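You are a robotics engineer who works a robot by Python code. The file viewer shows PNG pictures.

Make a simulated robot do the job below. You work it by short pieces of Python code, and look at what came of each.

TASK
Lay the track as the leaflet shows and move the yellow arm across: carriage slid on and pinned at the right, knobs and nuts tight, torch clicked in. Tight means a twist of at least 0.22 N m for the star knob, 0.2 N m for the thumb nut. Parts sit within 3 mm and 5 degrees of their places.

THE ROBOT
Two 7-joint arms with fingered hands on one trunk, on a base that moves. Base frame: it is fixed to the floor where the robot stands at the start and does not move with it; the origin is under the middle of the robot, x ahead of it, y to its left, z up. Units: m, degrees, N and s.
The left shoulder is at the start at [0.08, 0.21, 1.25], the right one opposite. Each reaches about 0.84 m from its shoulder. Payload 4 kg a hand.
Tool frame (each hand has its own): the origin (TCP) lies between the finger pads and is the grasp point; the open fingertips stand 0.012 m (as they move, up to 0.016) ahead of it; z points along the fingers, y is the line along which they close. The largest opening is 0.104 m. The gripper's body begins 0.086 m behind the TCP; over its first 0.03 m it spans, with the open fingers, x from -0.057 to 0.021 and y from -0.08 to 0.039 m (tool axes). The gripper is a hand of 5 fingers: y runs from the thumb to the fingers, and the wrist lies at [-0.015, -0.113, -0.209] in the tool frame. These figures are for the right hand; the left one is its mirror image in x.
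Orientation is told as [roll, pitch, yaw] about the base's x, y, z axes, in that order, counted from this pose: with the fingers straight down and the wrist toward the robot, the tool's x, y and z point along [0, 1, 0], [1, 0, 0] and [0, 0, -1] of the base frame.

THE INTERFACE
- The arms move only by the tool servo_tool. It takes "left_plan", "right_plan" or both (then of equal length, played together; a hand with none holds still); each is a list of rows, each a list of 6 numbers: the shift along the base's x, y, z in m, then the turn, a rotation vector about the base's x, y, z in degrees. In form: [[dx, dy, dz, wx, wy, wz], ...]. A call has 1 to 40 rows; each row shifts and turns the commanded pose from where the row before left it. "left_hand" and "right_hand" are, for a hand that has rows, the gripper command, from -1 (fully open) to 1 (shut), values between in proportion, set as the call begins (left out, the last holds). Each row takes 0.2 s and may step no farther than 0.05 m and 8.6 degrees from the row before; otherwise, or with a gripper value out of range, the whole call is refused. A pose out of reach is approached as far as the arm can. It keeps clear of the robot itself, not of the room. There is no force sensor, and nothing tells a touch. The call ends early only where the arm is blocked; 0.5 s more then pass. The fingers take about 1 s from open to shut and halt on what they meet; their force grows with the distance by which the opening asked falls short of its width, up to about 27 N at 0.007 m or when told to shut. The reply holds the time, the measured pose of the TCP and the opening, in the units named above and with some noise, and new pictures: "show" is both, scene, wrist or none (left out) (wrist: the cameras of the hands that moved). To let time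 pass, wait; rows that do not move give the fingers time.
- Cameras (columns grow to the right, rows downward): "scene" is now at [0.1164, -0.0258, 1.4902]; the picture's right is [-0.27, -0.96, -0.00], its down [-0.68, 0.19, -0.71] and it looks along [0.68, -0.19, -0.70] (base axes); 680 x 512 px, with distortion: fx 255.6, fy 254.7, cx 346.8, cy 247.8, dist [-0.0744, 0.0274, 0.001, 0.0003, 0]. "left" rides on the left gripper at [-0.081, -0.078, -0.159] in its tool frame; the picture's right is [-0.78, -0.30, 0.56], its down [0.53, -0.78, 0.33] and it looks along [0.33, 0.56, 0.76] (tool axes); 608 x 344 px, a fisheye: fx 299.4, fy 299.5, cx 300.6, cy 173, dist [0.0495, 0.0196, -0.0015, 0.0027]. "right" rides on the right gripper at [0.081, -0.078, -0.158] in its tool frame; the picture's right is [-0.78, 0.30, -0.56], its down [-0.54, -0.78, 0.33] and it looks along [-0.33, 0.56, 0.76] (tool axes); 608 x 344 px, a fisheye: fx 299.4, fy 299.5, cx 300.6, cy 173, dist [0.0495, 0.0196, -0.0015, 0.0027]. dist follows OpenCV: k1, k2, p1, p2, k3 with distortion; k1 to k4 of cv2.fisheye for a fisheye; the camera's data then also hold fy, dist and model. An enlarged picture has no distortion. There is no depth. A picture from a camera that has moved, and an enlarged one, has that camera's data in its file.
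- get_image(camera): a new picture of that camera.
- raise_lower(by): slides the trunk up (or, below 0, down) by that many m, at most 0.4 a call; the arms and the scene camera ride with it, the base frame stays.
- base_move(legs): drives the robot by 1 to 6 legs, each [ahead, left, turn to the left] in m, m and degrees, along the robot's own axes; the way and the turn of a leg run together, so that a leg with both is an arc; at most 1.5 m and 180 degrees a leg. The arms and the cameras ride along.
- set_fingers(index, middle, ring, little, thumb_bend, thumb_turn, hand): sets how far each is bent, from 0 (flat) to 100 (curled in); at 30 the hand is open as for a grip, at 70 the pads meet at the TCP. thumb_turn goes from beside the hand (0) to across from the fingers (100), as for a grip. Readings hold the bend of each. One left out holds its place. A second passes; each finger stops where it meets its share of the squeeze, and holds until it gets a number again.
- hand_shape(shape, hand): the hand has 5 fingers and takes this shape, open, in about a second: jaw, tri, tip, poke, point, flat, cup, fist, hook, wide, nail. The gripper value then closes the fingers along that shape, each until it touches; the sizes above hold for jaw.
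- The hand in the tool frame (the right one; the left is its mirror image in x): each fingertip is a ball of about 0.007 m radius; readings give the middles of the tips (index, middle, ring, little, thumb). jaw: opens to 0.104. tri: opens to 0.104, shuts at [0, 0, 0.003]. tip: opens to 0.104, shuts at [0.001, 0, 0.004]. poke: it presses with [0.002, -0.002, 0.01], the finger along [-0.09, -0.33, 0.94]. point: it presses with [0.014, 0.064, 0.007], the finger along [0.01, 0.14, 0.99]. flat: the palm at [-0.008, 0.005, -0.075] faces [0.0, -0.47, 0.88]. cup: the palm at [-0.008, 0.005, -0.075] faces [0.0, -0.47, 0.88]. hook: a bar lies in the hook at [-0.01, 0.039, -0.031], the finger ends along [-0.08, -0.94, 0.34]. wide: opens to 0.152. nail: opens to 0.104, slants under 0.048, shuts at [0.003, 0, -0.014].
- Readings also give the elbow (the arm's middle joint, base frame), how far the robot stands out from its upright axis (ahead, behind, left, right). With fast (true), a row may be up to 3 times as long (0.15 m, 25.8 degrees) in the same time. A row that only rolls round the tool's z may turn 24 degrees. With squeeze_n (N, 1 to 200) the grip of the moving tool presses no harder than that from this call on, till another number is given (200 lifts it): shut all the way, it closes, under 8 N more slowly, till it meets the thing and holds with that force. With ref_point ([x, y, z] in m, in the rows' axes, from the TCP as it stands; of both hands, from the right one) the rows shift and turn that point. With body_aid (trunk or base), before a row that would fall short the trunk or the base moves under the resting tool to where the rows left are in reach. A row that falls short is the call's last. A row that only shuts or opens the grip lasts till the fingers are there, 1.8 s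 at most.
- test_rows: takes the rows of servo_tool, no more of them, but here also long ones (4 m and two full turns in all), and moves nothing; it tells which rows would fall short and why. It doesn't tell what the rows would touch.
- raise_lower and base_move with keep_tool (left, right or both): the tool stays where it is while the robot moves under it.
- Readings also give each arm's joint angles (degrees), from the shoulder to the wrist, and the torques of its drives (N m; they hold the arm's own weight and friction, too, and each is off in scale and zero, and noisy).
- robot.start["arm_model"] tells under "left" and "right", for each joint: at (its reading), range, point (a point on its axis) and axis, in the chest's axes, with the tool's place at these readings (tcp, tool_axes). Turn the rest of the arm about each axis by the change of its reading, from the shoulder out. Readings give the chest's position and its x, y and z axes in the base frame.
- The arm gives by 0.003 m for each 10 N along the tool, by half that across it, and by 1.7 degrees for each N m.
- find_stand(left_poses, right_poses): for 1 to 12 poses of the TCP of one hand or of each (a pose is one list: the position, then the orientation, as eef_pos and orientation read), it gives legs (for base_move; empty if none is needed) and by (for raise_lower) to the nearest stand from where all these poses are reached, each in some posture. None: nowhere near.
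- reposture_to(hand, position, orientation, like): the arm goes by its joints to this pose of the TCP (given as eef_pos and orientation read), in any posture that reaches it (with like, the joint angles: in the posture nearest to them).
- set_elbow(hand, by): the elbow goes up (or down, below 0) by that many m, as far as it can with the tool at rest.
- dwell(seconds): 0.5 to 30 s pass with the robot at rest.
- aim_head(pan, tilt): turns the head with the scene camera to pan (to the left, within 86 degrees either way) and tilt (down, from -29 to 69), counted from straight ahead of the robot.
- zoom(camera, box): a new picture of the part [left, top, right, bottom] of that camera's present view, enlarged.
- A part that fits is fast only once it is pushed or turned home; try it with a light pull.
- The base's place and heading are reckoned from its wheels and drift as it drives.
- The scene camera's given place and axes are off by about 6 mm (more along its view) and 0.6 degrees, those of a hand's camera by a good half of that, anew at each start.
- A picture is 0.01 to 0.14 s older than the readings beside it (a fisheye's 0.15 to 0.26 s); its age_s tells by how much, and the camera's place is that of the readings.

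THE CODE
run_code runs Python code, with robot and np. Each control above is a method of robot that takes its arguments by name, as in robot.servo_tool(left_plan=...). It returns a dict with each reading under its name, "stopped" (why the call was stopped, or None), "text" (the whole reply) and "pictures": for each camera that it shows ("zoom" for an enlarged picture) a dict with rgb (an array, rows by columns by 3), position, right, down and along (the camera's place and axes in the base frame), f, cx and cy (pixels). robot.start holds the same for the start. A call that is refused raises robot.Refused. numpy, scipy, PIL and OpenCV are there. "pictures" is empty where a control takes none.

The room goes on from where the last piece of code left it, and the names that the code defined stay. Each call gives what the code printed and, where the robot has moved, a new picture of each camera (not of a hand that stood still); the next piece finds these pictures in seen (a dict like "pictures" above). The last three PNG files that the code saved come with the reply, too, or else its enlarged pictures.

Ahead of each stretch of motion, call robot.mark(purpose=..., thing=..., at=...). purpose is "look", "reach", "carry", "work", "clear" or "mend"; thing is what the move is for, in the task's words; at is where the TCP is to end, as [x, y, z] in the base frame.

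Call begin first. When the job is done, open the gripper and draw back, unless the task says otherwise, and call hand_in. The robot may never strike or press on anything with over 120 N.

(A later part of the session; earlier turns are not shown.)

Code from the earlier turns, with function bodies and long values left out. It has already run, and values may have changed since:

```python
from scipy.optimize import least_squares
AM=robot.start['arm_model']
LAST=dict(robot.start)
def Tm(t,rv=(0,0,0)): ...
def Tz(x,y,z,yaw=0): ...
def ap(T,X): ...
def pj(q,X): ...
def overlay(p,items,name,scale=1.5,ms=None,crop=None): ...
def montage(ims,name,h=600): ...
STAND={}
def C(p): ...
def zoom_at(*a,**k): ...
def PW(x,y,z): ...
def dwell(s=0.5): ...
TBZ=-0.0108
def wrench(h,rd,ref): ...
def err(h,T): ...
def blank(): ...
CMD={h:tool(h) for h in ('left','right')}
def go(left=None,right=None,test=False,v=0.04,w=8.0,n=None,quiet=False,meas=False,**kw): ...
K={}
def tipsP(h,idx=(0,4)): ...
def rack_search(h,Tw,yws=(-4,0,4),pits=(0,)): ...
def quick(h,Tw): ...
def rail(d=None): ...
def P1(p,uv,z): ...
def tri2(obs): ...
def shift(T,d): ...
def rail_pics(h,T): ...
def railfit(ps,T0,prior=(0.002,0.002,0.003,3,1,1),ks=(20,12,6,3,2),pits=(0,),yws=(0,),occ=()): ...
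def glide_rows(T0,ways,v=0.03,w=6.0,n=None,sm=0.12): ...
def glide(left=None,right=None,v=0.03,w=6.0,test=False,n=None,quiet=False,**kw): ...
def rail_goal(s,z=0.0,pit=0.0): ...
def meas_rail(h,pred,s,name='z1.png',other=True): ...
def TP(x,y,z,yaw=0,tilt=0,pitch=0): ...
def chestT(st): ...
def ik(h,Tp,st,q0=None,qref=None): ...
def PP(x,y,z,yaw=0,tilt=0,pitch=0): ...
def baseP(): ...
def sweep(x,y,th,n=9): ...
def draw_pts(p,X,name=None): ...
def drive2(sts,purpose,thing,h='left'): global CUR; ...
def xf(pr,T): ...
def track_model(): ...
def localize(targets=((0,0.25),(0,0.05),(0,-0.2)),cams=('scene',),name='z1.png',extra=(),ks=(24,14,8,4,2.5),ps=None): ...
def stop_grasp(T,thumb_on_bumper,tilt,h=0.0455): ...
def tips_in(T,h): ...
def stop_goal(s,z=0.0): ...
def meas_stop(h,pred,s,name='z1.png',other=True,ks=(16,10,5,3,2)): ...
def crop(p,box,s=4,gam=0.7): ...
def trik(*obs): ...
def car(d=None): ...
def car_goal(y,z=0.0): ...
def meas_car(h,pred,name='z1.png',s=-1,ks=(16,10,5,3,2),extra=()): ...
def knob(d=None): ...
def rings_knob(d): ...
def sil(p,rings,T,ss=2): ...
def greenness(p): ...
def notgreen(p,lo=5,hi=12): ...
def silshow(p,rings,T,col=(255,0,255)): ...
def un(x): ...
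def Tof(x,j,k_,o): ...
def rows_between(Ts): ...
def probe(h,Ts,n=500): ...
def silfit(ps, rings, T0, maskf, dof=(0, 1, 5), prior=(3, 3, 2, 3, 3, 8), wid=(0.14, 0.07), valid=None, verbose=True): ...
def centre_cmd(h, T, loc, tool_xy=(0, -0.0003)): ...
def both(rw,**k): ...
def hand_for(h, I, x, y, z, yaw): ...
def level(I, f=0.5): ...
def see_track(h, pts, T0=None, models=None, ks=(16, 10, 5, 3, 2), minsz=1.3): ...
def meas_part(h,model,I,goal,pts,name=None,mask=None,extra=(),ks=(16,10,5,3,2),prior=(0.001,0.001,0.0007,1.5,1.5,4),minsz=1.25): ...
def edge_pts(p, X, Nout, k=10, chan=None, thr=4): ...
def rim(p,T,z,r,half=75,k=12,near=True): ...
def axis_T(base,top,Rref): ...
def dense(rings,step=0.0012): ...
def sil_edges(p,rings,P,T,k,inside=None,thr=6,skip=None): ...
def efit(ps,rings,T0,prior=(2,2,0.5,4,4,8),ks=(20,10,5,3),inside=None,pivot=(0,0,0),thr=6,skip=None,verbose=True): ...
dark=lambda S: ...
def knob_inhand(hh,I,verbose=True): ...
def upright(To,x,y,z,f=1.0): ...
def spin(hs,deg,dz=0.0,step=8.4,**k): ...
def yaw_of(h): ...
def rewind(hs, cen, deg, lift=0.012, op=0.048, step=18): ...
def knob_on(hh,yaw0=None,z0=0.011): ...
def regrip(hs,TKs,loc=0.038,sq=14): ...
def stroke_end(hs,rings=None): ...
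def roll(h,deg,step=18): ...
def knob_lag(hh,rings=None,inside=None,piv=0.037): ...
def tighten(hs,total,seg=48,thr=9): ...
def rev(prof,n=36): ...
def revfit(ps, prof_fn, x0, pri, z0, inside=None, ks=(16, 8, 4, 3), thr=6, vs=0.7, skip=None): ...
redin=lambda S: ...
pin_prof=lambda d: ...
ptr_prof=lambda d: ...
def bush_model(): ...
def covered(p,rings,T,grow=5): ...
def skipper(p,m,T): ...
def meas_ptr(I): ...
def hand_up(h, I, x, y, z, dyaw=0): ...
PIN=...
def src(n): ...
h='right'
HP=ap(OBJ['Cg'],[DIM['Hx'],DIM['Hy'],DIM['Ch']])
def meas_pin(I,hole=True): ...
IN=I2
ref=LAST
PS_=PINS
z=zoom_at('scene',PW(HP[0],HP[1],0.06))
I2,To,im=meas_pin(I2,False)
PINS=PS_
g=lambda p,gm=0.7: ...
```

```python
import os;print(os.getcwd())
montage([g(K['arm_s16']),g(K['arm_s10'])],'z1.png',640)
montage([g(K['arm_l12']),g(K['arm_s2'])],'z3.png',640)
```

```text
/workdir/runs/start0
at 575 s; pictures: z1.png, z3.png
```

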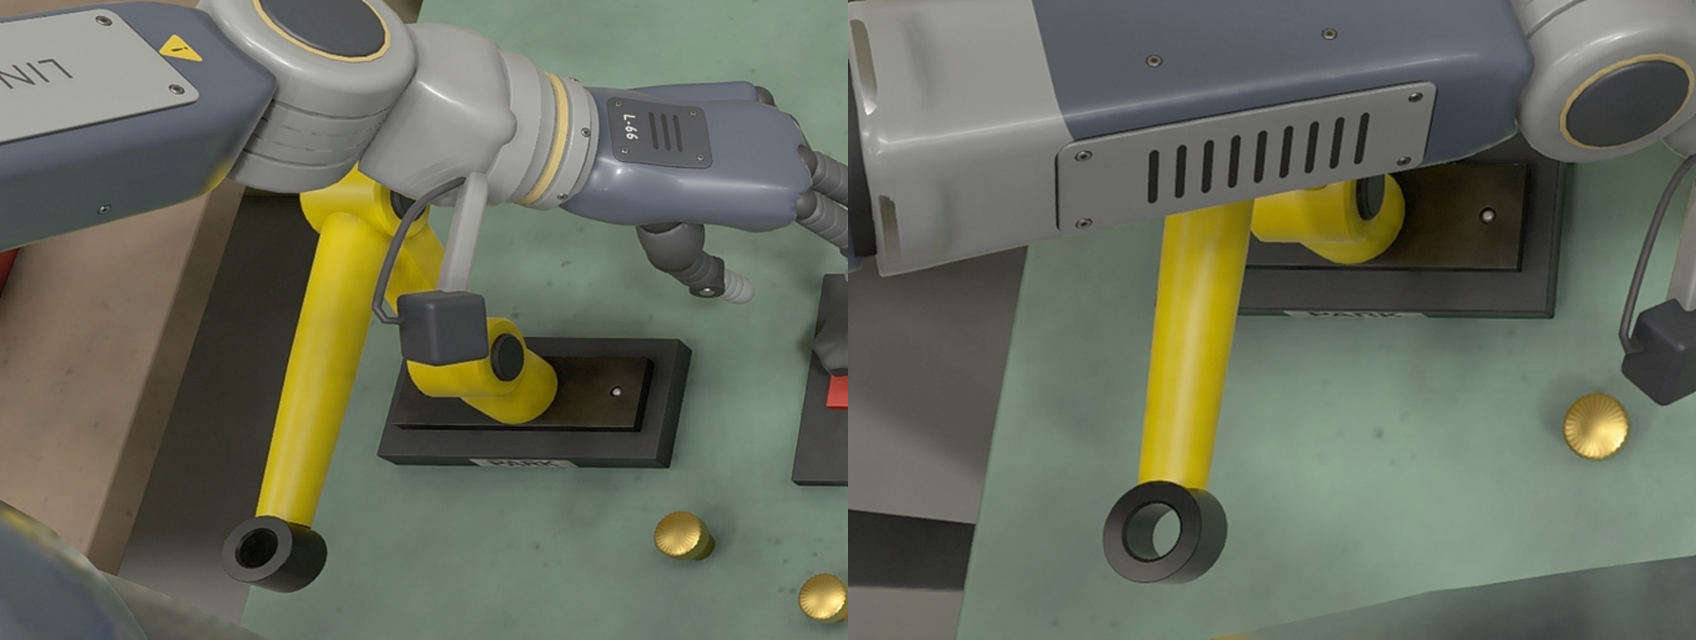

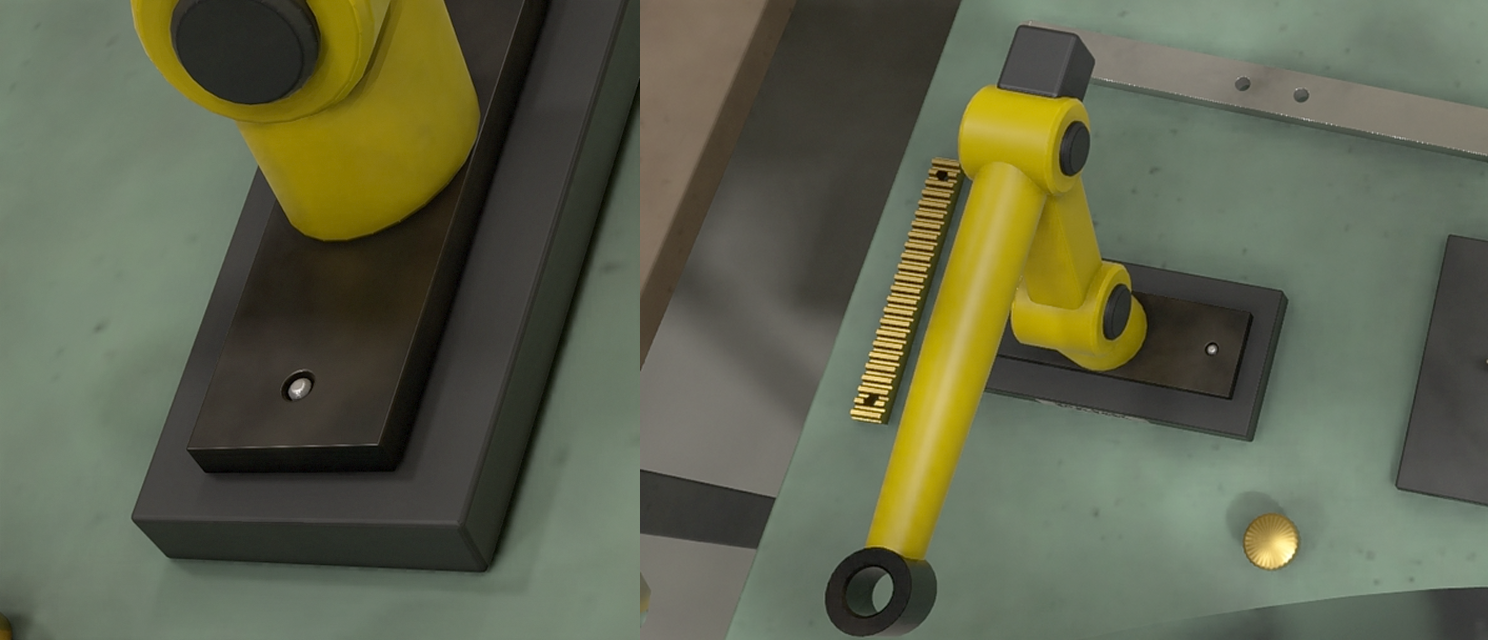

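```python
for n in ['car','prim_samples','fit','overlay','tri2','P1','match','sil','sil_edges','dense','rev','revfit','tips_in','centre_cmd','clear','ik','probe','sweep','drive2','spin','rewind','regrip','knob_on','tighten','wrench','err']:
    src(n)
print(car()[:3])
blank()
```

```text
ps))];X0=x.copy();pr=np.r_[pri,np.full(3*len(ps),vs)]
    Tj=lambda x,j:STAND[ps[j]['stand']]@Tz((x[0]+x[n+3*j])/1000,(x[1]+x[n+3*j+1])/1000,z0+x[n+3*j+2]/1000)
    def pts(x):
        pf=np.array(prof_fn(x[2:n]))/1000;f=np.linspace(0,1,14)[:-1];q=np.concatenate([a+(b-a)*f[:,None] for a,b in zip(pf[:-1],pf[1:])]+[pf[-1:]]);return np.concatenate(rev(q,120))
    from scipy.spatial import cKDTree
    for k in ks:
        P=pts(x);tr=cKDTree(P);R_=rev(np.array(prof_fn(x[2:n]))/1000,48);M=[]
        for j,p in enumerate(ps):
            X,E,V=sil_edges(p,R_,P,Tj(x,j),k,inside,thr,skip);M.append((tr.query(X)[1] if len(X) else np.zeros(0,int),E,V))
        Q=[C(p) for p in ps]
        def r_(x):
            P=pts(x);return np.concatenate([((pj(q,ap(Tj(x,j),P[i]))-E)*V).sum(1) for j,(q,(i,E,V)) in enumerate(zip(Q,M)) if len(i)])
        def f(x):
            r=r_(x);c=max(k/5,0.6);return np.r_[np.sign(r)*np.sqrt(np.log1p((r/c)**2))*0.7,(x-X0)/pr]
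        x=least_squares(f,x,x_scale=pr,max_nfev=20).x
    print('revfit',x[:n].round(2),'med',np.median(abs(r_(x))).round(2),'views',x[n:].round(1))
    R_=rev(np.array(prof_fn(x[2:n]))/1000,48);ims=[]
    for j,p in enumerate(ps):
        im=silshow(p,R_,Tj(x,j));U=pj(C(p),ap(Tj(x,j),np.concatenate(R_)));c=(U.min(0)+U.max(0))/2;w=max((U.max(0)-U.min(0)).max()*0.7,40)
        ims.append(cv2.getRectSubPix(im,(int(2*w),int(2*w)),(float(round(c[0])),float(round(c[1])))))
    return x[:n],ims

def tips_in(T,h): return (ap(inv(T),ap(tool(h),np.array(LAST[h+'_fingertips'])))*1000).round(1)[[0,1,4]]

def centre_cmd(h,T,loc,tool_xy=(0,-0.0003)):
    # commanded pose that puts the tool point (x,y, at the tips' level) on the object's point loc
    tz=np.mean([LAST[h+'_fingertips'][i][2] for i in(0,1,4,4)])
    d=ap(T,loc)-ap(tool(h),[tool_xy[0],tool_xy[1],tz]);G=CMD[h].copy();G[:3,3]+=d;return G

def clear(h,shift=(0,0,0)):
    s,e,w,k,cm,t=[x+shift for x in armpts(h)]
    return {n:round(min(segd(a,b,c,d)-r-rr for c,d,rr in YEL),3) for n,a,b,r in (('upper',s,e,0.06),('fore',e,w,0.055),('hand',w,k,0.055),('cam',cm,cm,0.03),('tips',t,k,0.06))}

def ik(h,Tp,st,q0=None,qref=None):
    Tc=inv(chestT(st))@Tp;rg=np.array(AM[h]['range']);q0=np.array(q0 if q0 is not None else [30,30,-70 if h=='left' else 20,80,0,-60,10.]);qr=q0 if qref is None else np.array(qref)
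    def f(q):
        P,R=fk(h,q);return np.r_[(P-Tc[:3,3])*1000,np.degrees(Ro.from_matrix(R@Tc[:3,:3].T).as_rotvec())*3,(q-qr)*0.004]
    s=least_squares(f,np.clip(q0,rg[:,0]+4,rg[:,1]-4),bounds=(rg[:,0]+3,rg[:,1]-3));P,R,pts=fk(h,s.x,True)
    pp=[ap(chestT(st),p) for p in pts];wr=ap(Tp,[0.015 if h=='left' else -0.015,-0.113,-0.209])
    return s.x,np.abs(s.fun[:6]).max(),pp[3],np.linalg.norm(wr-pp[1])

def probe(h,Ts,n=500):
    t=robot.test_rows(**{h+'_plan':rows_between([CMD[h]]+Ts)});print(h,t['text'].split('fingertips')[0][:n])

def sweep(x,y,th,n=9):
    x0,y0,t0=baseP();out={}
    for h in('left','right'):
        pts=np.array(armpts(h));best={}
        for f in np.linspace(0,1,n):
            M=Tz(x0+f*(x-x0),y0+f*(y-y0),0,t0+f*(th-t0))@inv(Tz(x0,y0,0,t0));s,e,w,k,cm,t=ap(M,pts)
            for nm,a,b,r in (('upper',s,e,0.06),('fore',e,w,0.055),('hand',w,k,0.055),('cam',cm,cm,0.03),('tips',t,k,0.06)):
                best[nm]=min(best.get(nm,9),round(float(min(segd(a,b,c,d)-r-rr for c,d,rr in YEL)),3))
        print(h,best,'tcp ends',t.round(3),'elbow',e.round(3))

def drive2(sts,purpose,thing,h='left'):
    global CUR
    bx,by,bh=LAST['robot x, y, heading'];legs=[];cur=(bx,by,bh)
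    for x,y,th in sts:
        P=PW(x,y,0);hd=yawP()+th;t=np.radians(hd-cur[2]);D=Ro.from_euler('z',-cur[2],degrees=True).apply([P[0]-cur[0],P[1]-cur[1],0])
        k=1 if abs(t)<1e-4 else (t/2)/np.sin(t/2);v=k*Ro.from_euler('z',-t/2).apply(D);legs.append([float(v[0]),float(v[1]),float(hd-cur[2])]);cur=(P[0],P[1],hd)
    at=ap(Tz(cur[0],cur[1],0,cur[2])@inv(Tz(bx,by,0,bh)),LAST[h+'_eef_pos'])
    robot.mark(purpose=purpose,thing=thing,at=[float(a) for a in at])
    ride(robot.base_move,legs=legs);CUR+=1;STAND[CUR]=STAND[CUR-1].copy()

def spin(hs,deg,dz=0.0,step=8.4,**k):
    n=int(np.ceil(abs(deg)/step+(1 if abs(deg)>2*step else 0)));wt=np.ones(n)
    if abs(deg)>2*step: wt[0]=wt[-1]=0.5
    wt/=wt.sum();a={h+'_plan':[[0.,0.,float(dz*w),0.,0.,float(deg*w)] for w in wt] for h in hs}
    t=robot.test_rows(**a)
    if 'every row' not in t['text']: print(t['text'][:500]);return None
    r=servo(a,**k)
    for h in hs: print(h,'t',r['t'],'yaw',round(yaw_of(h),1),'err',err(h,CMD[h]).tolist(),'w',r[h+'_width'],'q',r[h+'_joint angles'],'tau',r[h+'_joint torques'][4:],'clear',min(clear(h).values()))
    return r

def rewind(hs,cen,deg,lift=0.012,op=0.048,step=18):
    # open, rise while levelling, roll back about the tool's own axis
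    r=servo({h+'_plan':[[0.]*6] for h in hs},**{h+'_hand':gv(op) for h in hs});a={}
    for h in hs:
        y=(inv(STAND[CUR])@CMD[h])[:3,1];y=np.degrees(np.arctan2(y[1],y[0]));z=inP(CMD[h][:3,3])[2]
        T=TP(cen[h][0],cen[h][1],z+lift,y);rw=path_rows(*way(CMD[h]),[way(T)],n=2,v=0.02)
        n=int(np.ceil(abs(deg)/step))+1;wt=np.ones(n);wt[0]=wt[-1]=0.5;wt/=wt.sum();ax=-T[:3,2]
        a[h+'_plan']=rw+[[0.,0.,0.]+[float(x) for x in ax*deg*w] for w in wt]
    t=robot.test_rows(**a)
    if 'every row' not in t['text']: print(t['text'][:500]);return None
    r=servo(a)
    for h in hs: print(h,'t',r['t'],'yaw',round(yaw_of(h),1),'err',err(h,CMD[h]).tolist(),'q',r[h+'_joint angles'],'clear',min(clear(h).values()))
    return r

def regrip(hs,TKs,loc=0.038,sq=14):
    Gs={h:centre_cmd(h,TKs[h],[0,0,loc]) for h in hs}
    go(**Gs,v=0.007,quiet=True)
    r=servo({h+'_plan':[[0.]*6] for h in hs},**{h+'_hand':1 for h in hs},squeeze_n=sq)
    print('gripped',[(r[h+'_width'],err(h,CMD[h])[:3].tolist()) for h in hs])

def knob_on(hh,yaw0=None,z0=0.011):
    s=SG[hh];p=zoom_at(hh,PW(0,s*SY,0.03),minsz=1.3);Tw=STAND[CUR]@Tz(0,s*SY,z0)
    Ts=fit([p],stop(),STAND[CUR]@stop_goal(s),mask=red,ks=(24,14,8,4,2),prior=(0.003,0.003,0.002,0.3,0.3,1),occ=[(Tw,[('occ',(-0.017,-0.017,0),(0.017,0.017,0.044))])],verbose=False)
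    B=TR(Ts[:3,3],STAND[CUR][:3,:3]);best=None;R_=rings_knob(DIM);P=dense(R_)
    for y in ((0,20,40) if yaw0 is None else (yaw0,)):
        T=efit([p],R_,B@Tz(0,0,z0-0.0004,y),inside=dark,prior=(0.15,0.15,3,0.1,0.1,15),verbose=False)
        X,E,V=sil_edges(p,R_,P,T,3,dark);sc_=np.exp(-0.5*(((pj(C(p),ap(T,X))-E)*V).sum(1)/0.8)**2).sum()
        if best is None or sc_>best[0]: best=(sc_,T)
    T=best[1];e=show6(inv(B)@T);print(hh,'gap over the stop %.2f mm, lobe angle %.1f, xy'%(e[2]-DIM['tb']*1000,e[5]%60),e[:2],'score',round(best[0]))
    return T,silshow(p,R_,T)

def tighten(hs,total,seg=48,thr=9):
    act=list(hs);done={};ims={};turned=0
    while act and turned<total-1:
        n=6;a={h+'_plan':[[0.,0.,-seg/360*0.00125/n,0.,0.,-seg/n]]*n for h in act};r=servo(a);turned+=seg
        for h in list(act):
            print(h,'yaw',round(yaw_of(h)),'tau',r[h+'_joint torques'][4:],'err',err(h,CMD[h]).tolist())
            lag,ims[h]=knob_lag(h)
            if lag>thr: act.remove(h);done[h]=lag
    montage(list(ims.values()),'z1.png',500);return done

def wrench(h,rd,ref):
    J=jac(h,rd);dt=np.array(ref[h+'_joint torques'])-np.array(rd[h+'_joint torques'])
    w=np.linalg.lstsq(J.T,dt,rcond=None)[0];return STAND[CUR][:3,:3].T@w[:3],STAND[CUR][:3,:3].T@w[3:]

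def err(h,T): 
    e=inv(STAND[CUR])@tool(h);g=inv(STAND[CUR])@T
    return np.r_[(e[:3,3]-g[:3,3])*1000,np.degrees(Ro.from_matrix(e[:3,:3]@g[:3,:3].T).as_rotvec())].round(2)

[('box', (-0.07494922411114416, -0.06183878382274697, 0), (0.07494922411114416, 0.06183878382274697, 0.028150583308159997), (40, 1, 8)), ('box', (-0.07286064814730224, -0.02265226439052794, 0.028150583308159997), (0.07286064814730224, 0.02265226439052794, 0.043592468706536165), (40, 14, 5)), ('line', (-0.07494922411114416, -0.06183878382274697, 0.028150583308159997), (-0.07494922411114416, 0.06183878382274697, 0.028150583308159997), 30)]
at 575 s; pictures: z0.png
```

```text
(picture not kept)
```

```python
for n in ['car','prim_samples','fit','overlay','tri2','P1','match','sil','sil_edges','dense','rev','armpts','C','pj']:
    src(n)
blank()
```

```text
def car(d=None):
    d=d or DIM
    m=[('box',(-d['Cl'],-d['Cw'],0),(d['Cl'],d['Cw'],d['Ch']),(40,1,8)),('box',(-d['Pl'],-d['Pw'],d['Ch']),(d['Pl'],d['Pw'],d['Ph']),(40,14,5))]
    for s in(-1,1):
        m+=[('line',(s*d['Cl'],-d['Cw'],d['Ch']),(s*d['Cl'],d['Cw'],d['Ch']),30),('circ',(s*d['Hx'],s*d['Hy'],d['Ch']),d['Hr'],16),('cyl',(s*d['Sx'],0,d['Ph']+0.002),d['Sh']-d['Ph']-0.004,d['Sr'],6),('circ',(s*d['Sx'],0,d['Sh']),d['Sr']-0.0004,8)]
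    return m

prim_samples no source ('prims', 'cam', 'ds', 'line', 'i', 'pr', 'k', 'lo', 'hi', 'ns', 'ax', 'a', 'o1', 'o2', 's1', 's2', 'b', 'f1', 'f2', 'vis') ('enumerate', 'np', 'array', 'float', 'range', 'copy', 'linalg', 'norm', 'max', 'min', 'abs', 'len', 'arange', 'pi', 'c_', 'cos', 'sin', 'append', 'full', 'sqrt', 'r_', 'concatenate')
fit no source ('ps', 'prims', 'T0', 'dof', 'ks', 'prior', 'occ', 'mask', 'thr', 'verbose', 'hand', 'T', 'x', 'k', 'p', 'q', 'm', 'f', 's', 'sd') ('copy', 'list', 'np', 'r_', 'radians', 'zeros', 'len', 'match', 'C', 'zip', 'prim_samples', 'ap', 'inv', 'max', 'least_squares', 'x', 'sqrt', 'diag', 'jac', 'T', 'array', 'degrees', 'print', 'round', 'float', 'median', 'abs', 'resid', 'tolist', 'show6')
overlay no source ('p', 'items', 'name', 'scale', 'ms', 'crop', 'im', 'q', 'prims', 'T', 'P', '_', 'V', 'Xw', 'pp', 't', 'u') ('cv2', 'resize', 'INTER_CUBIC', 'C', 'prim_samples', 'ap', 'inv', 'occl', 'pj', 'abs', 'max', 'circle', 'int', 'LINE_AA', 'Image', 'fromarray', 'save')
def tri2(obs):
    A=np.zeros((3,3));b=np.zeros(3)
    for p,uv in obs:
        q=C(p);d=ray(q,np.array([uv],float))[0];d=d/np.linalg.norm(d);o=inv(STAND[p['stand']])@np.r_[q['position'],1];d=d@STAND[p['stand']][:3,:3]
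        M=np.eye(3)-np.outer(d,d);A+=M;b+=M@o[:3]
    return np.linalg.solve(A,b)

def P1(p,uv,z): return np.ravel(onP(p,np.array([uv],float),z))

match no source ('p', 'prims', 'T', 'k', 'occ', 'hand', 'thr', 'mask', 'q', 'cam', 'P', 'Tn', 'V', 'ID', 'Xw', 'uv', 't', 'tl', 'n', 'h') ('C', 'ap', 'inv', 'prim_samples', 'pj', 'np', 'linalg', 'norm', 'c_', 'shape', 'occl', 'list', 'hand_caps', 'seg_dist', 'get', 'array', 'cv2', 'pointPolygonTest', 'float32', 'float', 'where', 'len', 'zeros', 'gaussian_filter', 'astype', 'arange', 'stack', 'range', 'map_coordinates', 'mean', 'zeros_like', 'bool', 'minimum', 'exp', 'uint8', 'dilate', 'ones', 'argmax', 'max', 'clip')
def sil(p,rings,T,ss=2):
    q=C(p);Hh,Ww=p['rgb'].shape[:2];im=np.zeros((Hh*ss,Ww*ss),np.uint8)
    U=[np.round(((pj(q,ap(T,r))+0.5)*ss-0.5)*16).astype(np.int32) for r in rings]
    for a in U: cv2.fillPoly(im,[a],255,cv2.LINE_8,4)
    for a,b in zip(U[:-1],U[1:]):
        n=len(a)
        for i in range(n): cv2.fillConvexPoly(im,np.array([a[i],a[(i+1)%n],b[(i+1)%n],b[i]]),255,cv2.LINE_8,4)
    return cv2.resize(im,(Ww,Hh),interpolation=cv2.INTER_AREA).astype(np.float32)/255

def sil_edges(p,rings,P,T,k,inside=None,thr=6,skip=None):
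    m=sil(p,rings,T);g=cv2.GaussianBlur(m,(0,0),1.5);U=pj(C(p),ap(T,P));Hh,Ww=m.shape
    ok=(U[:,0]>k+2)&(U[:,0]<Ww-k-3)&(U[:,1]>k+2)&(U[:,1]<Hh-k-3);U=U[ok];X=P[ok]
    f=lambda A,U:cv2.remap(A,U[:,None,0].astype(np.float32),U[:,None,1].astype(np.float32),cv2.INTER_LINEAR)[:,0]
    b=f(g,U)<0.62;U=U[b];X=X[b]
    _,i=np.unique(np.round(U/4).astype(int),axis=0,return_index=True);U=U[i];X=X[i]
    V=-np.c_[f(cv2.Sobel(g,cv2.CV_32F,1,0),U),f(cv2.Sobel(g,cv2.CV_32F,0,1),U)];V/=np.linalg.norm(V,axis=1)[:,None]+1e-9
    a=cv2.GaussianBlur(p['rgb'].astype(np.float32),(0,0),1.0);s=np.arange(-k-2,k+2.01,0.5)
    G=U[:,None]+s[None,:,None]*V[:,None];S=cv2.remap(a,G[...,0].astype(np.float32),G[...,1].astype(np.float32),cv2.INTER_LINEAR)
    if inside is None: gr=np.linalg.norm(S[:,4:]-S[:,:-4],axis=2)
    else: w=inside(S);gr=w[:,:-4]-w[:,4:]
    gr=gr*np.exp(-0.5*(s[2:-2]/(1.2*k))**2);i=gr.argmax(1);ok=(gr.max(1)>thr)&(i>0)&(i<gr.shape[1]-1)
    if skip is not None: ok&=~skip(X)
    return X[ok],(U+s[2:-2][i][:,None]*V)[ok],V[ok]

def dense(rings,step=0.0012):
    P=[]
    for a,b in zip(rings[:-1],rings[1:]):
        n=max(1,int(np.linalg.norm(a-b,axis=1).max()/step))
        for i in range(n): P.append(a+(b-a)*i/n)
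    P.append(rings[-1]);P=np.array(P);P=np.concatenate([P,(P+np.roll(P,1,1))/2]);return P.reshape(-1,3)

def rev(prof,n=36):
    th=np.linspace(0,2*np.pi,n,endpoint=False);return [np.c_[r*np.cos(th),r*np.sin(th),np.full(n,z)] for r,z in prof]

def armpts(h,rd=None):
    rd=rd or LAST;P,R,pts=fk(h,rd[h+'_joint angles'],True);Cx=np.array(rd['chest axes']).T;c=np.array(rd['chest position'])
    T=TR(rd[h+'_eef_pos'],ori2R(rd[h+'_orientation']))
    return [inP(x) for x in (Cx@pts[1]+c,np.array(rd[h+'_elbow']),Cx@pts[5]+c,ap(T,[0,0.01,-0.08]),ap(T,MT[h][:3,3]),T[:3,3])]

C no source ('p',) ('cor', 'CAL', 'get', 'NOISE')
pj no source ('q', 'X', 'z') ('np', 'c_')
at 575 s; pictures: z0.png
```

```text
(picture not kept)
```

```python
a=640/513;b=800/608;c=640/608
pt=lambda k,u,v,s:(K[k],((u+0.5)/s-0.5,(v+0.5)/s-0.5))
print('socket top',tri2([pt('arm_s16',257,549,a),pt('arm_s10',304,531,a),pt('arm_s2',228,592,a),pt('arm_l2',667,343,b)]))
print('near hole',tri2([pt('arm_s16',616,392,a),pt('arm_s10',639,215,a),pt('arm_s2',572,349,a),pt('arm_l2',194,325,b),pt('arm_l12',297,386,c)]))
print('sh cap',tri2([pt('arm_s16',508,357,a),pt('arm_s2',478,311,a),pt('arm_l12',243,38,c)]))
H1=tri2([pt('arm_s16',616,392,a),pt('arm_s10',639,215,a),pt('arm_s2',572,349,a),pt('arm_l2',194,325,b),pt('arm_l12',297,386,c)])
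for k,u,v,s in (('arm_l2',249,507,b),('arm_l',323,537,b),('arm_l2',194,325,b),('arm_l',268,352,b),('arm_l12',187,449,c),('arm_l12',379,446,c),('arm_l12',297,386,c)):
    q=pt(k,u,v,s);print(k,P1(q[0],q[1],H1[2]))
print('elbow cap',tri2([pt('arm_s2',437,148,a),pt('arm_l2',104,343,b)]), tri2([pt('arm_s2',437,148,a),pt('arm_s16',408,200,a)]))
print('motor corner',tri2([pt('arm_s2',438,33,a),pt('arm_l2',15,371,b)]))
blank()
```

```text
socket top [-0.1605  0.5097  0.1835]
near hole [-0.0205  0.4521  0.0196]
sh cap [-0.0203  0.487   0.0744]
arm_l2 [-0.0203  0.5679  0.0199]
arm_l [-0.0201  0.5681  0.0199]
arm_l2 [-0.0203  0.4522  0.0198]
arm_l [-0.0206  0.4521  0.0198]
arm_l12 [-0.0431  0.4378  0.0196]
arm_l12 [0.0022 0.4375 0.0196]
arm_l12 [-0.0209  0.4525  0.0196]
elbow cap [0.024  0.4858 0.1828] [0.0238 0.4873 0.1804]
motor corner [0.0699 0.4966 0.1937]
at 575 s; pictures: z0.png
```

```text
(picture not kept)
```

```python
_sil=sil if '_sil' not in globals() else _sil;_dense=dense if '_dense' not in globals() else _dense
def sil(p,rings,T,ss=2):
    if isinstance(rings[0],list): return np.clip(np.max([_sil(p,r,T,ss) for r in rings],0),0,1)
    return _sil(p,rings,T,ss)
def dense(rings,step=0.0012):
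    if isinstance(rings[0],list): return np.concatenate([_dense(r,step) for r in rings])
    return _dense(rings,step)
def tube(a,b,prof,n=32):
    # prof: (radius, fraction along a->b)
    a=np.array(a,float);b=np.array(b,float);u=(b-a)/np.linalg.norm(b-a);e1=np.cross(u,[0,1,0] if abs(u[1])<0.9 else [1,0,0]);e1/=np.linalg.norm(e1);e2=np.cross(u,e1);th=np.linspace(0,2*np.pi,n,endpoint=False)
    return [a+(b-a)*f+r*(np.cos(th)[:,None]*e1+np.sin(th)[:,None]*e2) for r,f in prof]
def bar(a,b,w,t,n=8):
    a=np.array(a,float);b=np.array(b,float);u=(b-a)/np.linalg.norm(b-a);e2=np.array([0,1.,0]);e1=np.cross(u,e2)
    cs=[(-1,-1),(1,-1),(1,1),(-1,1),(-1,-1)];q=np.concatenate([np.linspace(p0,p1,n,endpoint=False) for p0,p1 in zip(cs[:-1],cs[1:])])
    return [x+q[:,:1]*t*e1+q[:,1:]*w*e2 for x in(a,b)]
YD=dict(ft=0.008,fw=0.0226,fl=0.0725,cr=0.022,ch=0.052,zs=0.063,sr=0.021,sl=0.021,xe=0.044,ze=0.170,er=0.019,el=0.021,ur=0.015,ur2=0.013,xk=-0.140,zk=0.158,kr=0.017,k0=0.145,k1=0.172,lw=0.014,lt=0.014)
def yel(d=None):
    d=d or YD
    return [tube((0,0,d['ft']),(0,0,d['ch']),[(d['cr'],0),(d['cr'],1)]),
      tube((0,-d['sl'],d['zs']),(0,d['sl'],d['zs']),[(d['sr']-0.002,0),(d['sr'],0.05),(d['sr'],0.95),(d['sr']-0.002,1)]),
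      bar((0,0,d['zs']),(d['xe'],0,d['ze']),d['lw'],d['lt']),
      tube((d['xe'],-d['el'],d['ze']),(d['xe'],d['el'],d['ze']),[(d['er']-0.002,0),(d['er'],0.05),(d['er'],0.95),(d['er']-0.002,1)]),
      tube((d['xe'],0,d['ze']),(d['xk']+0.012,0,d['zk']),[(d['ur'],0),(d['ur2'],1)])]
def sock(d=None):
    d=d or YD;return tube((d['xk'],0,d['k0']),(d['xk'],0,d['k1']),[(d['kr'],0),(d['kr'],1)])
def foot(d=None):
    d=d or YD;return [('box',(-d['fw'],-d['fl'],0),(d['fw'],d['fl'],d['ft']),(14,30,2))]+[('circ',(0,s*0.058,d['ft']),0.0036,16) for s in(-1,1)]
YP=Tz(-0.0204,0.510,0.0117)
yin=lambda S:np.clip(np.minimum(S[...,0],S[...,1])-S[...,2]*1.3,0,70)
keys=['arm_s16','arm_s10','arm_s2','arm_l2','arm_l','arm_l12']
def yshow(k,T):
    p=K[k];Tw=STAND[p['stand']]@T;im=silshow(p,yel(),Tw);im=silshow(dict(p,rgb=im),sock(),Tw,(0,255,255));return overlay(dict(p,rgb=im),[(foot(),Tw)],None)
montage([yshow(k,YP) for k in ['arm_s2','arm_l12']],'z1.png',700)
montage([yshow(k,YP) for k in ['arm_s16','arm_l2']],'z2.png',700)
```

```text
at 575 s; pictures: z1.png, z2.png
```

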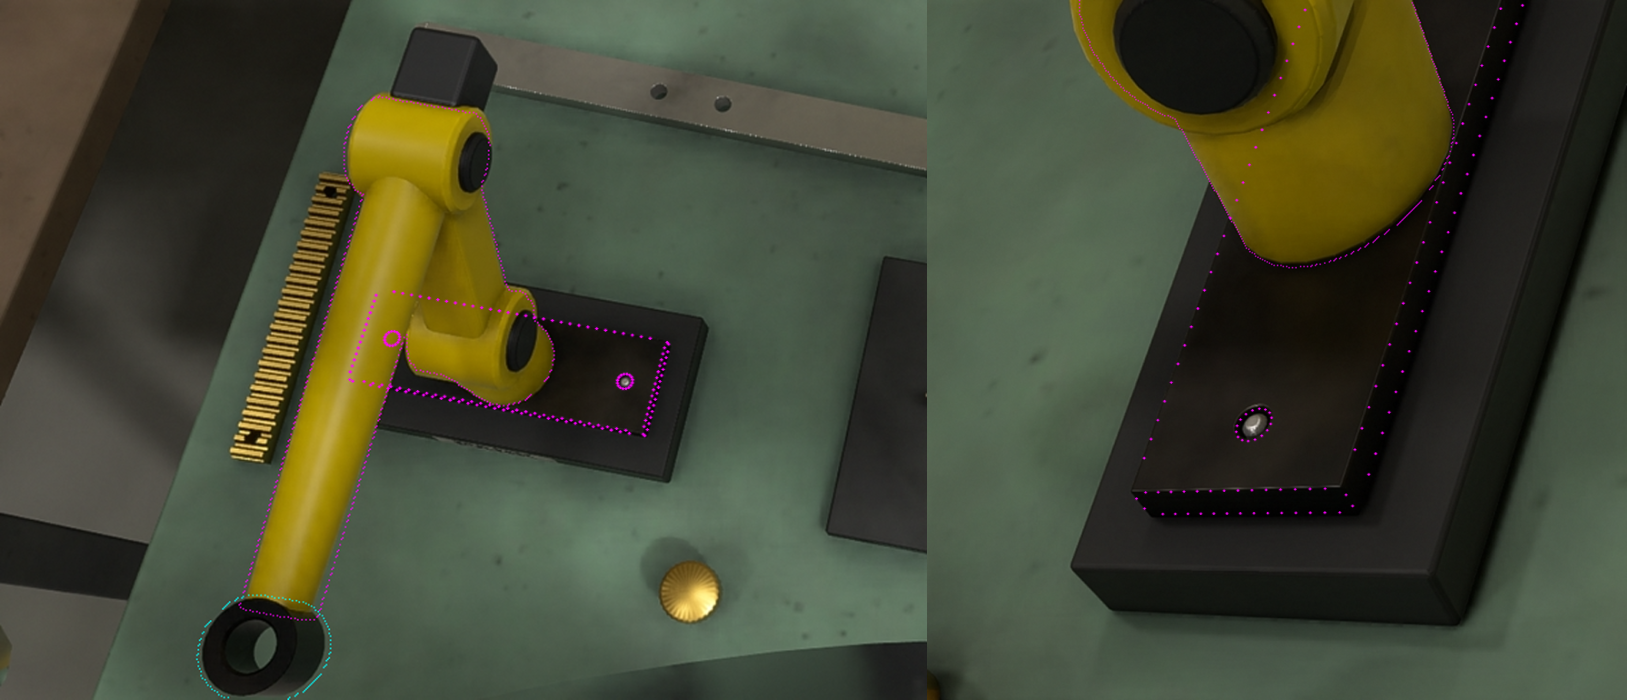

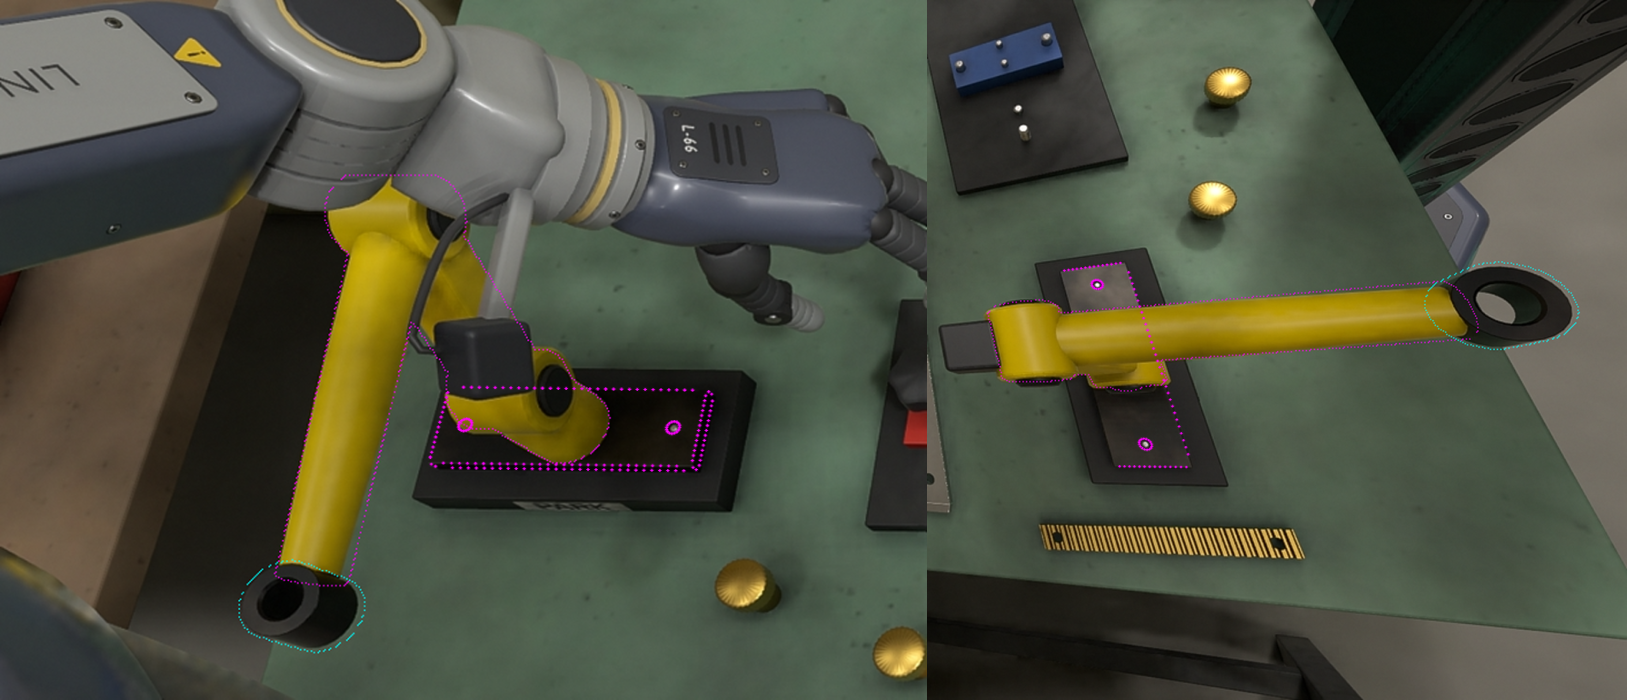

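```python
from scipy.spatial import cKDTree
def fixed_pts(parts,m=24):
    out=[]
    for R_ in parts:
        for a_,b_ in zip(R_[:-1],R_[1:]):
            mm=m if np.linalg.norm(a_-b_,axis=1).max()>0.006 else 2
            for i in range(mm): out.append(a_+(b_-a_)*i/mm)
        out.append(R_[-1])
    return np.concatenate(out)
def pfit(ps,fn,D,names,Tp,inside,sig=2.0,ks=(10,6,3,3),vs=0.6,thr=8,skips=None):
    n=len(names);x=np.zeros(n+3*len(ps));pr=np.r_[np.full(n,sig) if np.isscalar(sig) else sig,np.full(3*len(ps),vs)]
    Dx=lambda x:dict(D,**{k:D[k]+x[i]/1000 for i,k in enumerate(names)})
    Tj=lambda x,j:STAND[ps[j]['stand']]@Tm(x[n+3*j:n+3*j+3]/1000)@Tp
    N0=len(fixed_pts(fn(D)))
    for k in ks:
        R_=fn(Dx(x));P=fixed_pts(R_);tr=cKDTree(P);M=[]
        for j,p in enumerate(ps):
            X,E,V=sil_edges(p,R_,P,Tj(x,j),k,inside,thr,skips[j] if skips else None) if (sil(p,R_,Tj(x,j))>0.5).sum()>200 else (np.zeros((0,3)),0,0);M.append((tr.query(X)[1] if len(X) else np.zeros(0,int),E,V))
        Q=[C(p) for p in ps]
        def r_(x):
            P=fixed_pts(fn(Dx(x)));return np.concatenate([((pj(q,ap(Tj(x,j),P[i]))-E)*V).sum(1) for j,(q,(i,E,V)) in enumerate(zip(Q,M)) if len(i)])
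        def f(x):
            r=r_(x);c=max(k/5,0.6);return np.r_[np.sign(r)*np.sqrt(np.log1p((r/c)**2))*0.7,x/pr]
        x=least_squares(f,x,x_scale=pr,max_nfev=15,diff_step=None).x
    print({k:round(Dx(x)[k]*1000,1) for k in names},'med',np.median(abs(r_(x))).round(2),[len(m[0]) for m in M],'views',x[n:].round(1))
    return Dx(x)
YD.update(ur=0.0145,ur2=0.011,kr=0.0155,k0=0.146)
ps=[K[k] for k in keys]
YD=pfit(ps,yel,YD,['cr','zs','sr','sl','xe','ze','er','el','ur','ur2','zk','lw','lt'],YP,yin)
YD=pfit([K[k] for k in ['arm_s16','arm_s10','arm_s2','arm_l2']],lambda d:[sock(d)],YD,['xk','kr','k0','k1'],YP,dark)
montage([yshow(k,YP) for k in ['arm_s2','arm_s10']],'z1.png',700)
```

```text
{'cr': np.float64(21.9), 'zs': np.float64(61.6), 'sr': np.float64(22.4), 'sl': np.float64(21.5), 'xe': np.float64(44.7), 'ze': np.float64(167.3), 'er': np.float64(20.0), 'el': np.float64(20.5), 'ur': np.float64(16.4), 'ur2': np.float64(11.1), 'zk': np.float64(159.9), 'lw': np.float64(13.7), 'lt': np.float64(12.2)} med 0.41 [121, 61, 141, 117, 108, 60] views [ 0.   0.1  0.4  0.8  0.4  0.2  0.2  0.1  0.  -0.   0.3 -0.3  0.1  0.  -0.4 -0.2  0.3  1. ]
{'xk': np.float64(-139.7), 'kr': np.float64(15.8), 'k0': np.float64(147.7), 'k1': np.float64(171.4)} med 0.05 [41, 50, 32, 42] views [-0.2  0.1  0.1  0.4  0.4  0.2 -0.2 -0.1 -0.1  0.1  0.5 -0.1]
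at 575 s; pictures: z1.png
```

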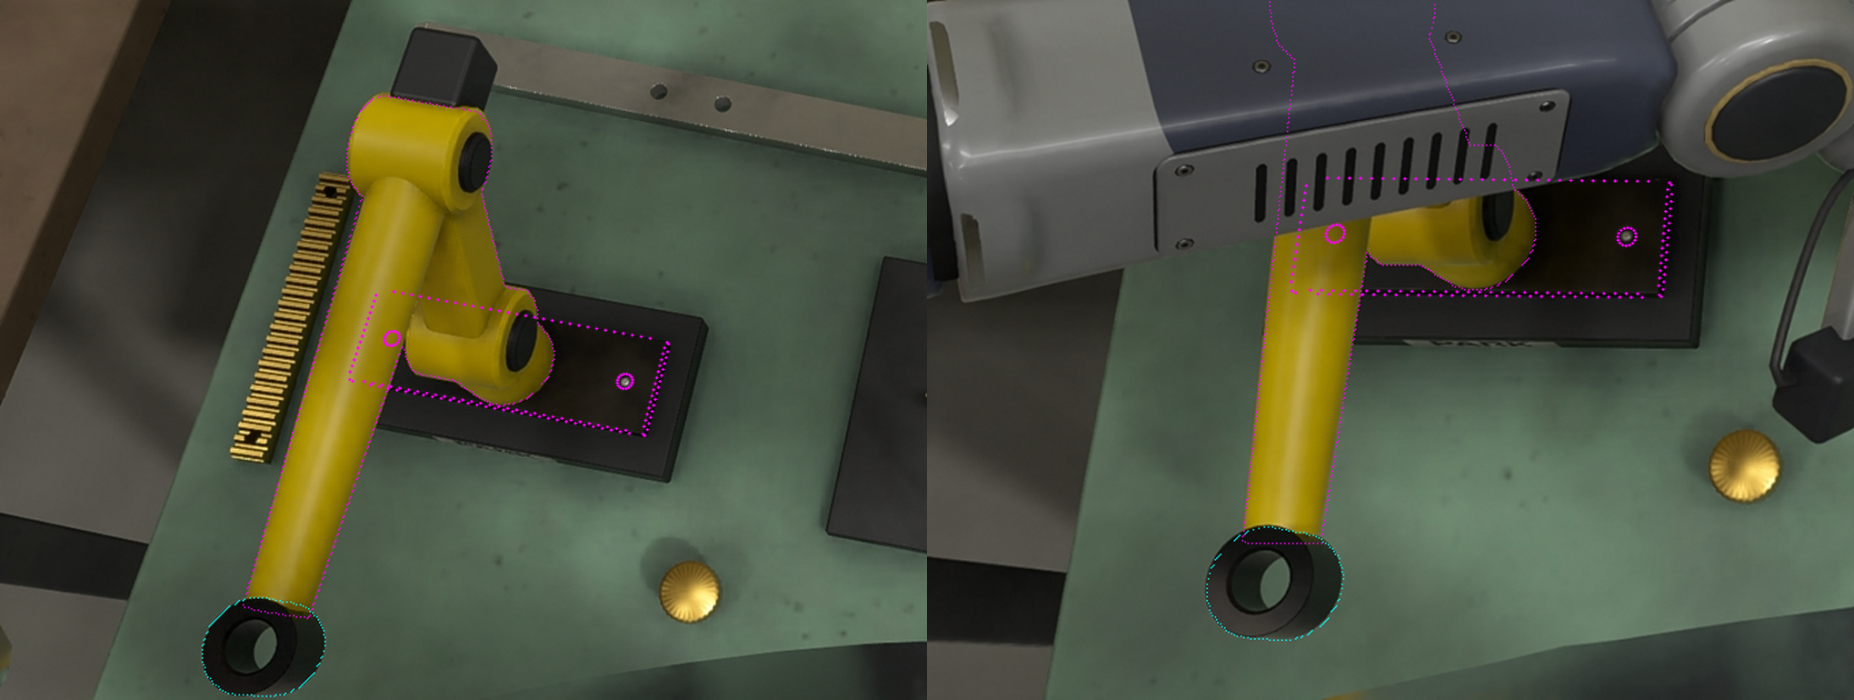

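```python
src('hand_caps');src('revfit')
print(AM['right']['range'],AM['left']['range'])
for k in K:
    if k.startswith('nut'): print(k,K[k]['rgb'].shape,K[k].get('stand'),K[k]['f'])
montage([g(K['nut_l10']),g(K['nut_l12']),g(K['nuts_s9'])],'z1.png',560)
```

```text
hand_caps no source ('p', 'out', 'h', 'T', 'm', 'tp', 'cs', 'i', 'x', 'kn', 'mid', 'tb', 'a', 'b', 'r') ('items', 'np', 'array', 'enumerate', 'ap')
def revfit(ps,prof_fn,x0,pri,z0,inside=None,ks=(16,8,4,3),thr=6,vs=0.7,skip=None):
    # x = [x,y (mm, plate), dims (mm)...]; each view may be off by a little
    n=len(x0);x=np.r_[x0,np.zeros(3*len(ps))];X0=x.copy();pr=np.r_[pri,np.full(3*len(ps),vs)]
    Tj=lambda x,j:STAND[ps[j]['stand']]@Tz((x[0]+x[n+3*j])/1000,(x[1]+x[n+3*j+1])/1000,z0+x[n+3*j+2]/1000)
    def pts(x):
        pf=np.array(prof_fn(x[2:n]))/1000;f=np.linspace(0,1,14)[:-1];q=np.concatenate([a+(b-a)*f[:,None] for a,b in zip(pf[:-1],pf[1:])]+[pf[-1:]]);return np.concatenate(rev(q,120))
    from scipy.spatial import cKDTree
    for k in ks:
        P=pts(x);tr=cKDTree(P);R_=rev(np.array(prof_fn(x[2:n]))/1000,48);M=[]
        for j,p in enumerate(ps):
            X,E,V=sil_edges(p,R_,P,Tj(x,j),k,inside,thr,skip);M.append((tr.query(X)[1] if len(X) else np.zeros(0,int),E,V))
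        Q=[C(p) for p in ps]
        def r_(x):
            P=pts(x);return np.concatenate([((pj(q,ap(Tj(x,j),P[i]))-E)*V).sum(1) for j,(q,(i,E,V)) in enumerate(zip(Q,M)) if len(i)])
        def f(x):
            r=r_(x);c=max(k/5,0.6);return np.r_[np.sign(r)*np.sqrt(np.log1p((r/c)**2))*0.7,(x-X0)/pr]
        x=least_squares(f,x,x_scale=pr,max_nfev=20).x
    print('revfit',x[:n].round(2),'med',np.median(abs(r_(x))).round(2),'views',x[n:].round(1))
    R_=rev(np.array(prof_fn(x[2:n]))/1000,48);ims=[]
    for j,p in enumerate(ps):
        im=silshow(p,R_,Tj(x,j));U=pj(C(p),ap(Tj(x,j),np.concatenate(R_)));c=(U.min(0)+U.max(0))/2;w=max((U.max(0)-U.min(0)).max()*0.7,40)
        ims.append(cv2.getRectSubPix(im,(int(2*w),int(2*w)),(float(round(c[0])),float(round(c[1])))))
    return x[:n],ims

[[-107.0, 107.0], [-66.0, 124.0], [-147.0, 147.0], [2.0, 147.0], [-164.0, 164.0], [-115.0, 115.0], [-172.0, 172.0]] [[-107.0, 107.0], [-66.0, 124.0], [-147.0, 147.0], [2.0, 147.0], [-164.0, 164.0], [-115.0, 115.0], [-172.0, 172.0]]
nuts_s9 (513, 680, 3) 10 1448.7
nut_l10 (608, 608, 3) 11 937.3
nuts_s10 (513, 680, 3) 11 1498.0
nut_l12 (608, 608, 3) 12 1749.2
at 575 s; pictures: z1.png
```

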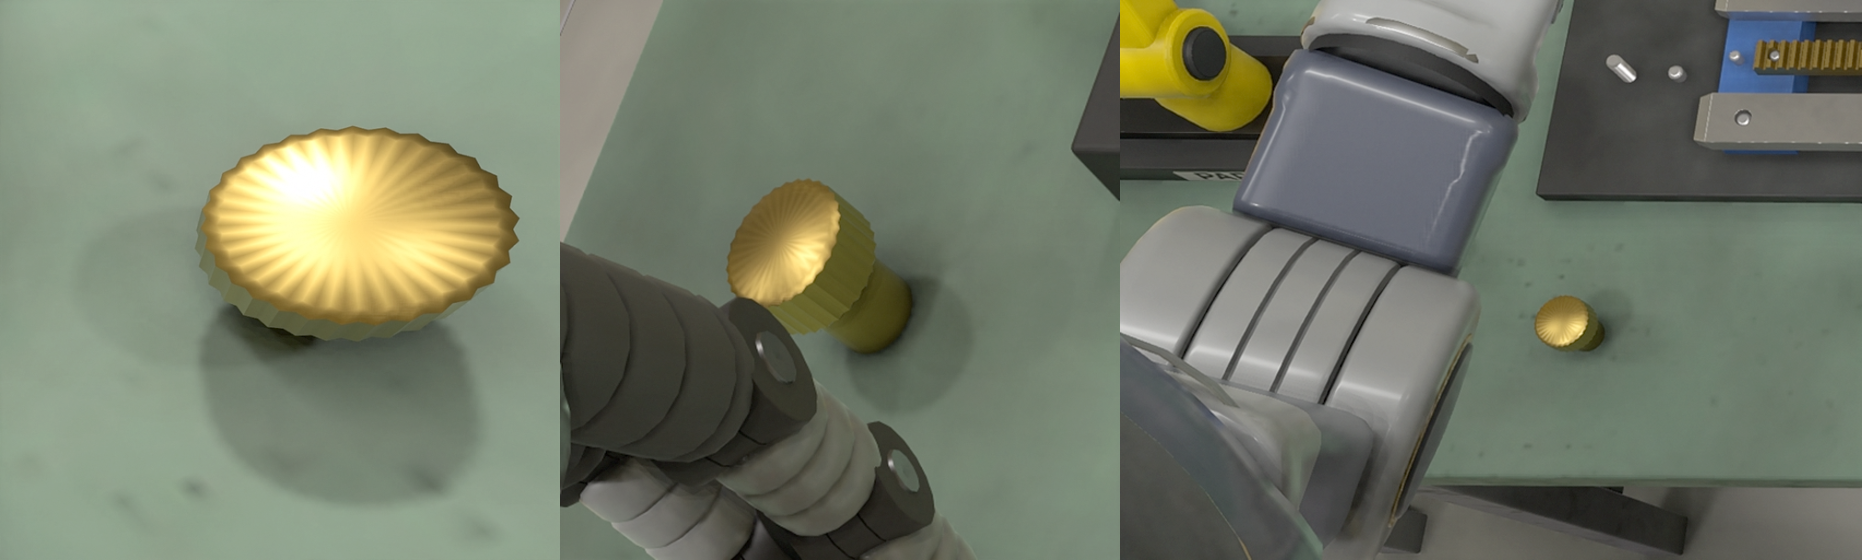

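```python
K['nutA_l16']=zoom_at('left',PW(-0.10,0.395,0.01),minsz=1.2);K['nutB_l16']=zoom_at('left',PW(-0.135,0.305,0.01),minsz=1.2);K['nuts_s16']=zoom_at('scene',np.array([PW(-0.10,0.395,0.01),PW(-0.135,0.305,0.01)]))
A0=tri2([pt('arm_s16',680,535,a),pt('arm_s10',1596-848,426,a),pt('arm_l2',1126-800,228,b),pt('nut_l12',783-560,242,560/608)]);print(A0)
B0=tri2([pt('arm_s16',823,597,a),pt('arm_l2',1143-800,97,b),pt('nuts_s9',1561-1120,321,560/513)]);print(B0)
brass=lambda S:np.clip((S[...,0]-S[...,2])*1.0+(S[...,0]-S[...,1])*1.0,-10,45)
nprof=lambda d:[(d[0],0),(d[0],d[2]),(d[1],d[2]),(d[1],d[3]-1),(d[1]-1,d[3])]
xA,ims=revfit([K[k] for k in ['nut_l12','arm_l','arm_l2','arm_s16','arm_s10','nuts_s16']],nprof,[A0[0]*1000,A0[1]*1000,8,14,22,(A0[2]-TBZ)*1000],[2,2,2,2,3,3],TBZ,inside=brass)
xB,ims2=revfit([K[k] for k in ['nut_l10','arm_l','arm_l2','nuts_s9','nutB_l16','nuts_s16']],nprof,np.r_[B0[:2]*1000,xA[2:]],[2,2,1,1,1,1],TBZ,inside=brass)
montage(ims,'z1.png',300);montage(ims2,'z2.png',300)
```

```text
[-0.1091  0.3986  0.0188]
[-0.1446  0.3091  0.0169]
revfit [-108.77  398.24    8.74   13.63   19.75   31.59] med 0.42 views [-0.3  0.4  0.8 -0.  -0.8  0.2 -0.4 -0.8  0.3  0.   0.2  0.1  0.7  0.9  0.1 -0.  -0.   0. ]
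revfit [-145.03  307.79    8.8    13.56   20.7    31.91] med 0.47 views [ 0.8 -0.3 -0.5  0.2 -0.4  0.2 -0.1 -0.4  0.2  0.3  0.6  0.4 -1.3  0.3 -0.  -0.   0.1  0.1]
at 575 s; pictures: z1.png, z2.png
```

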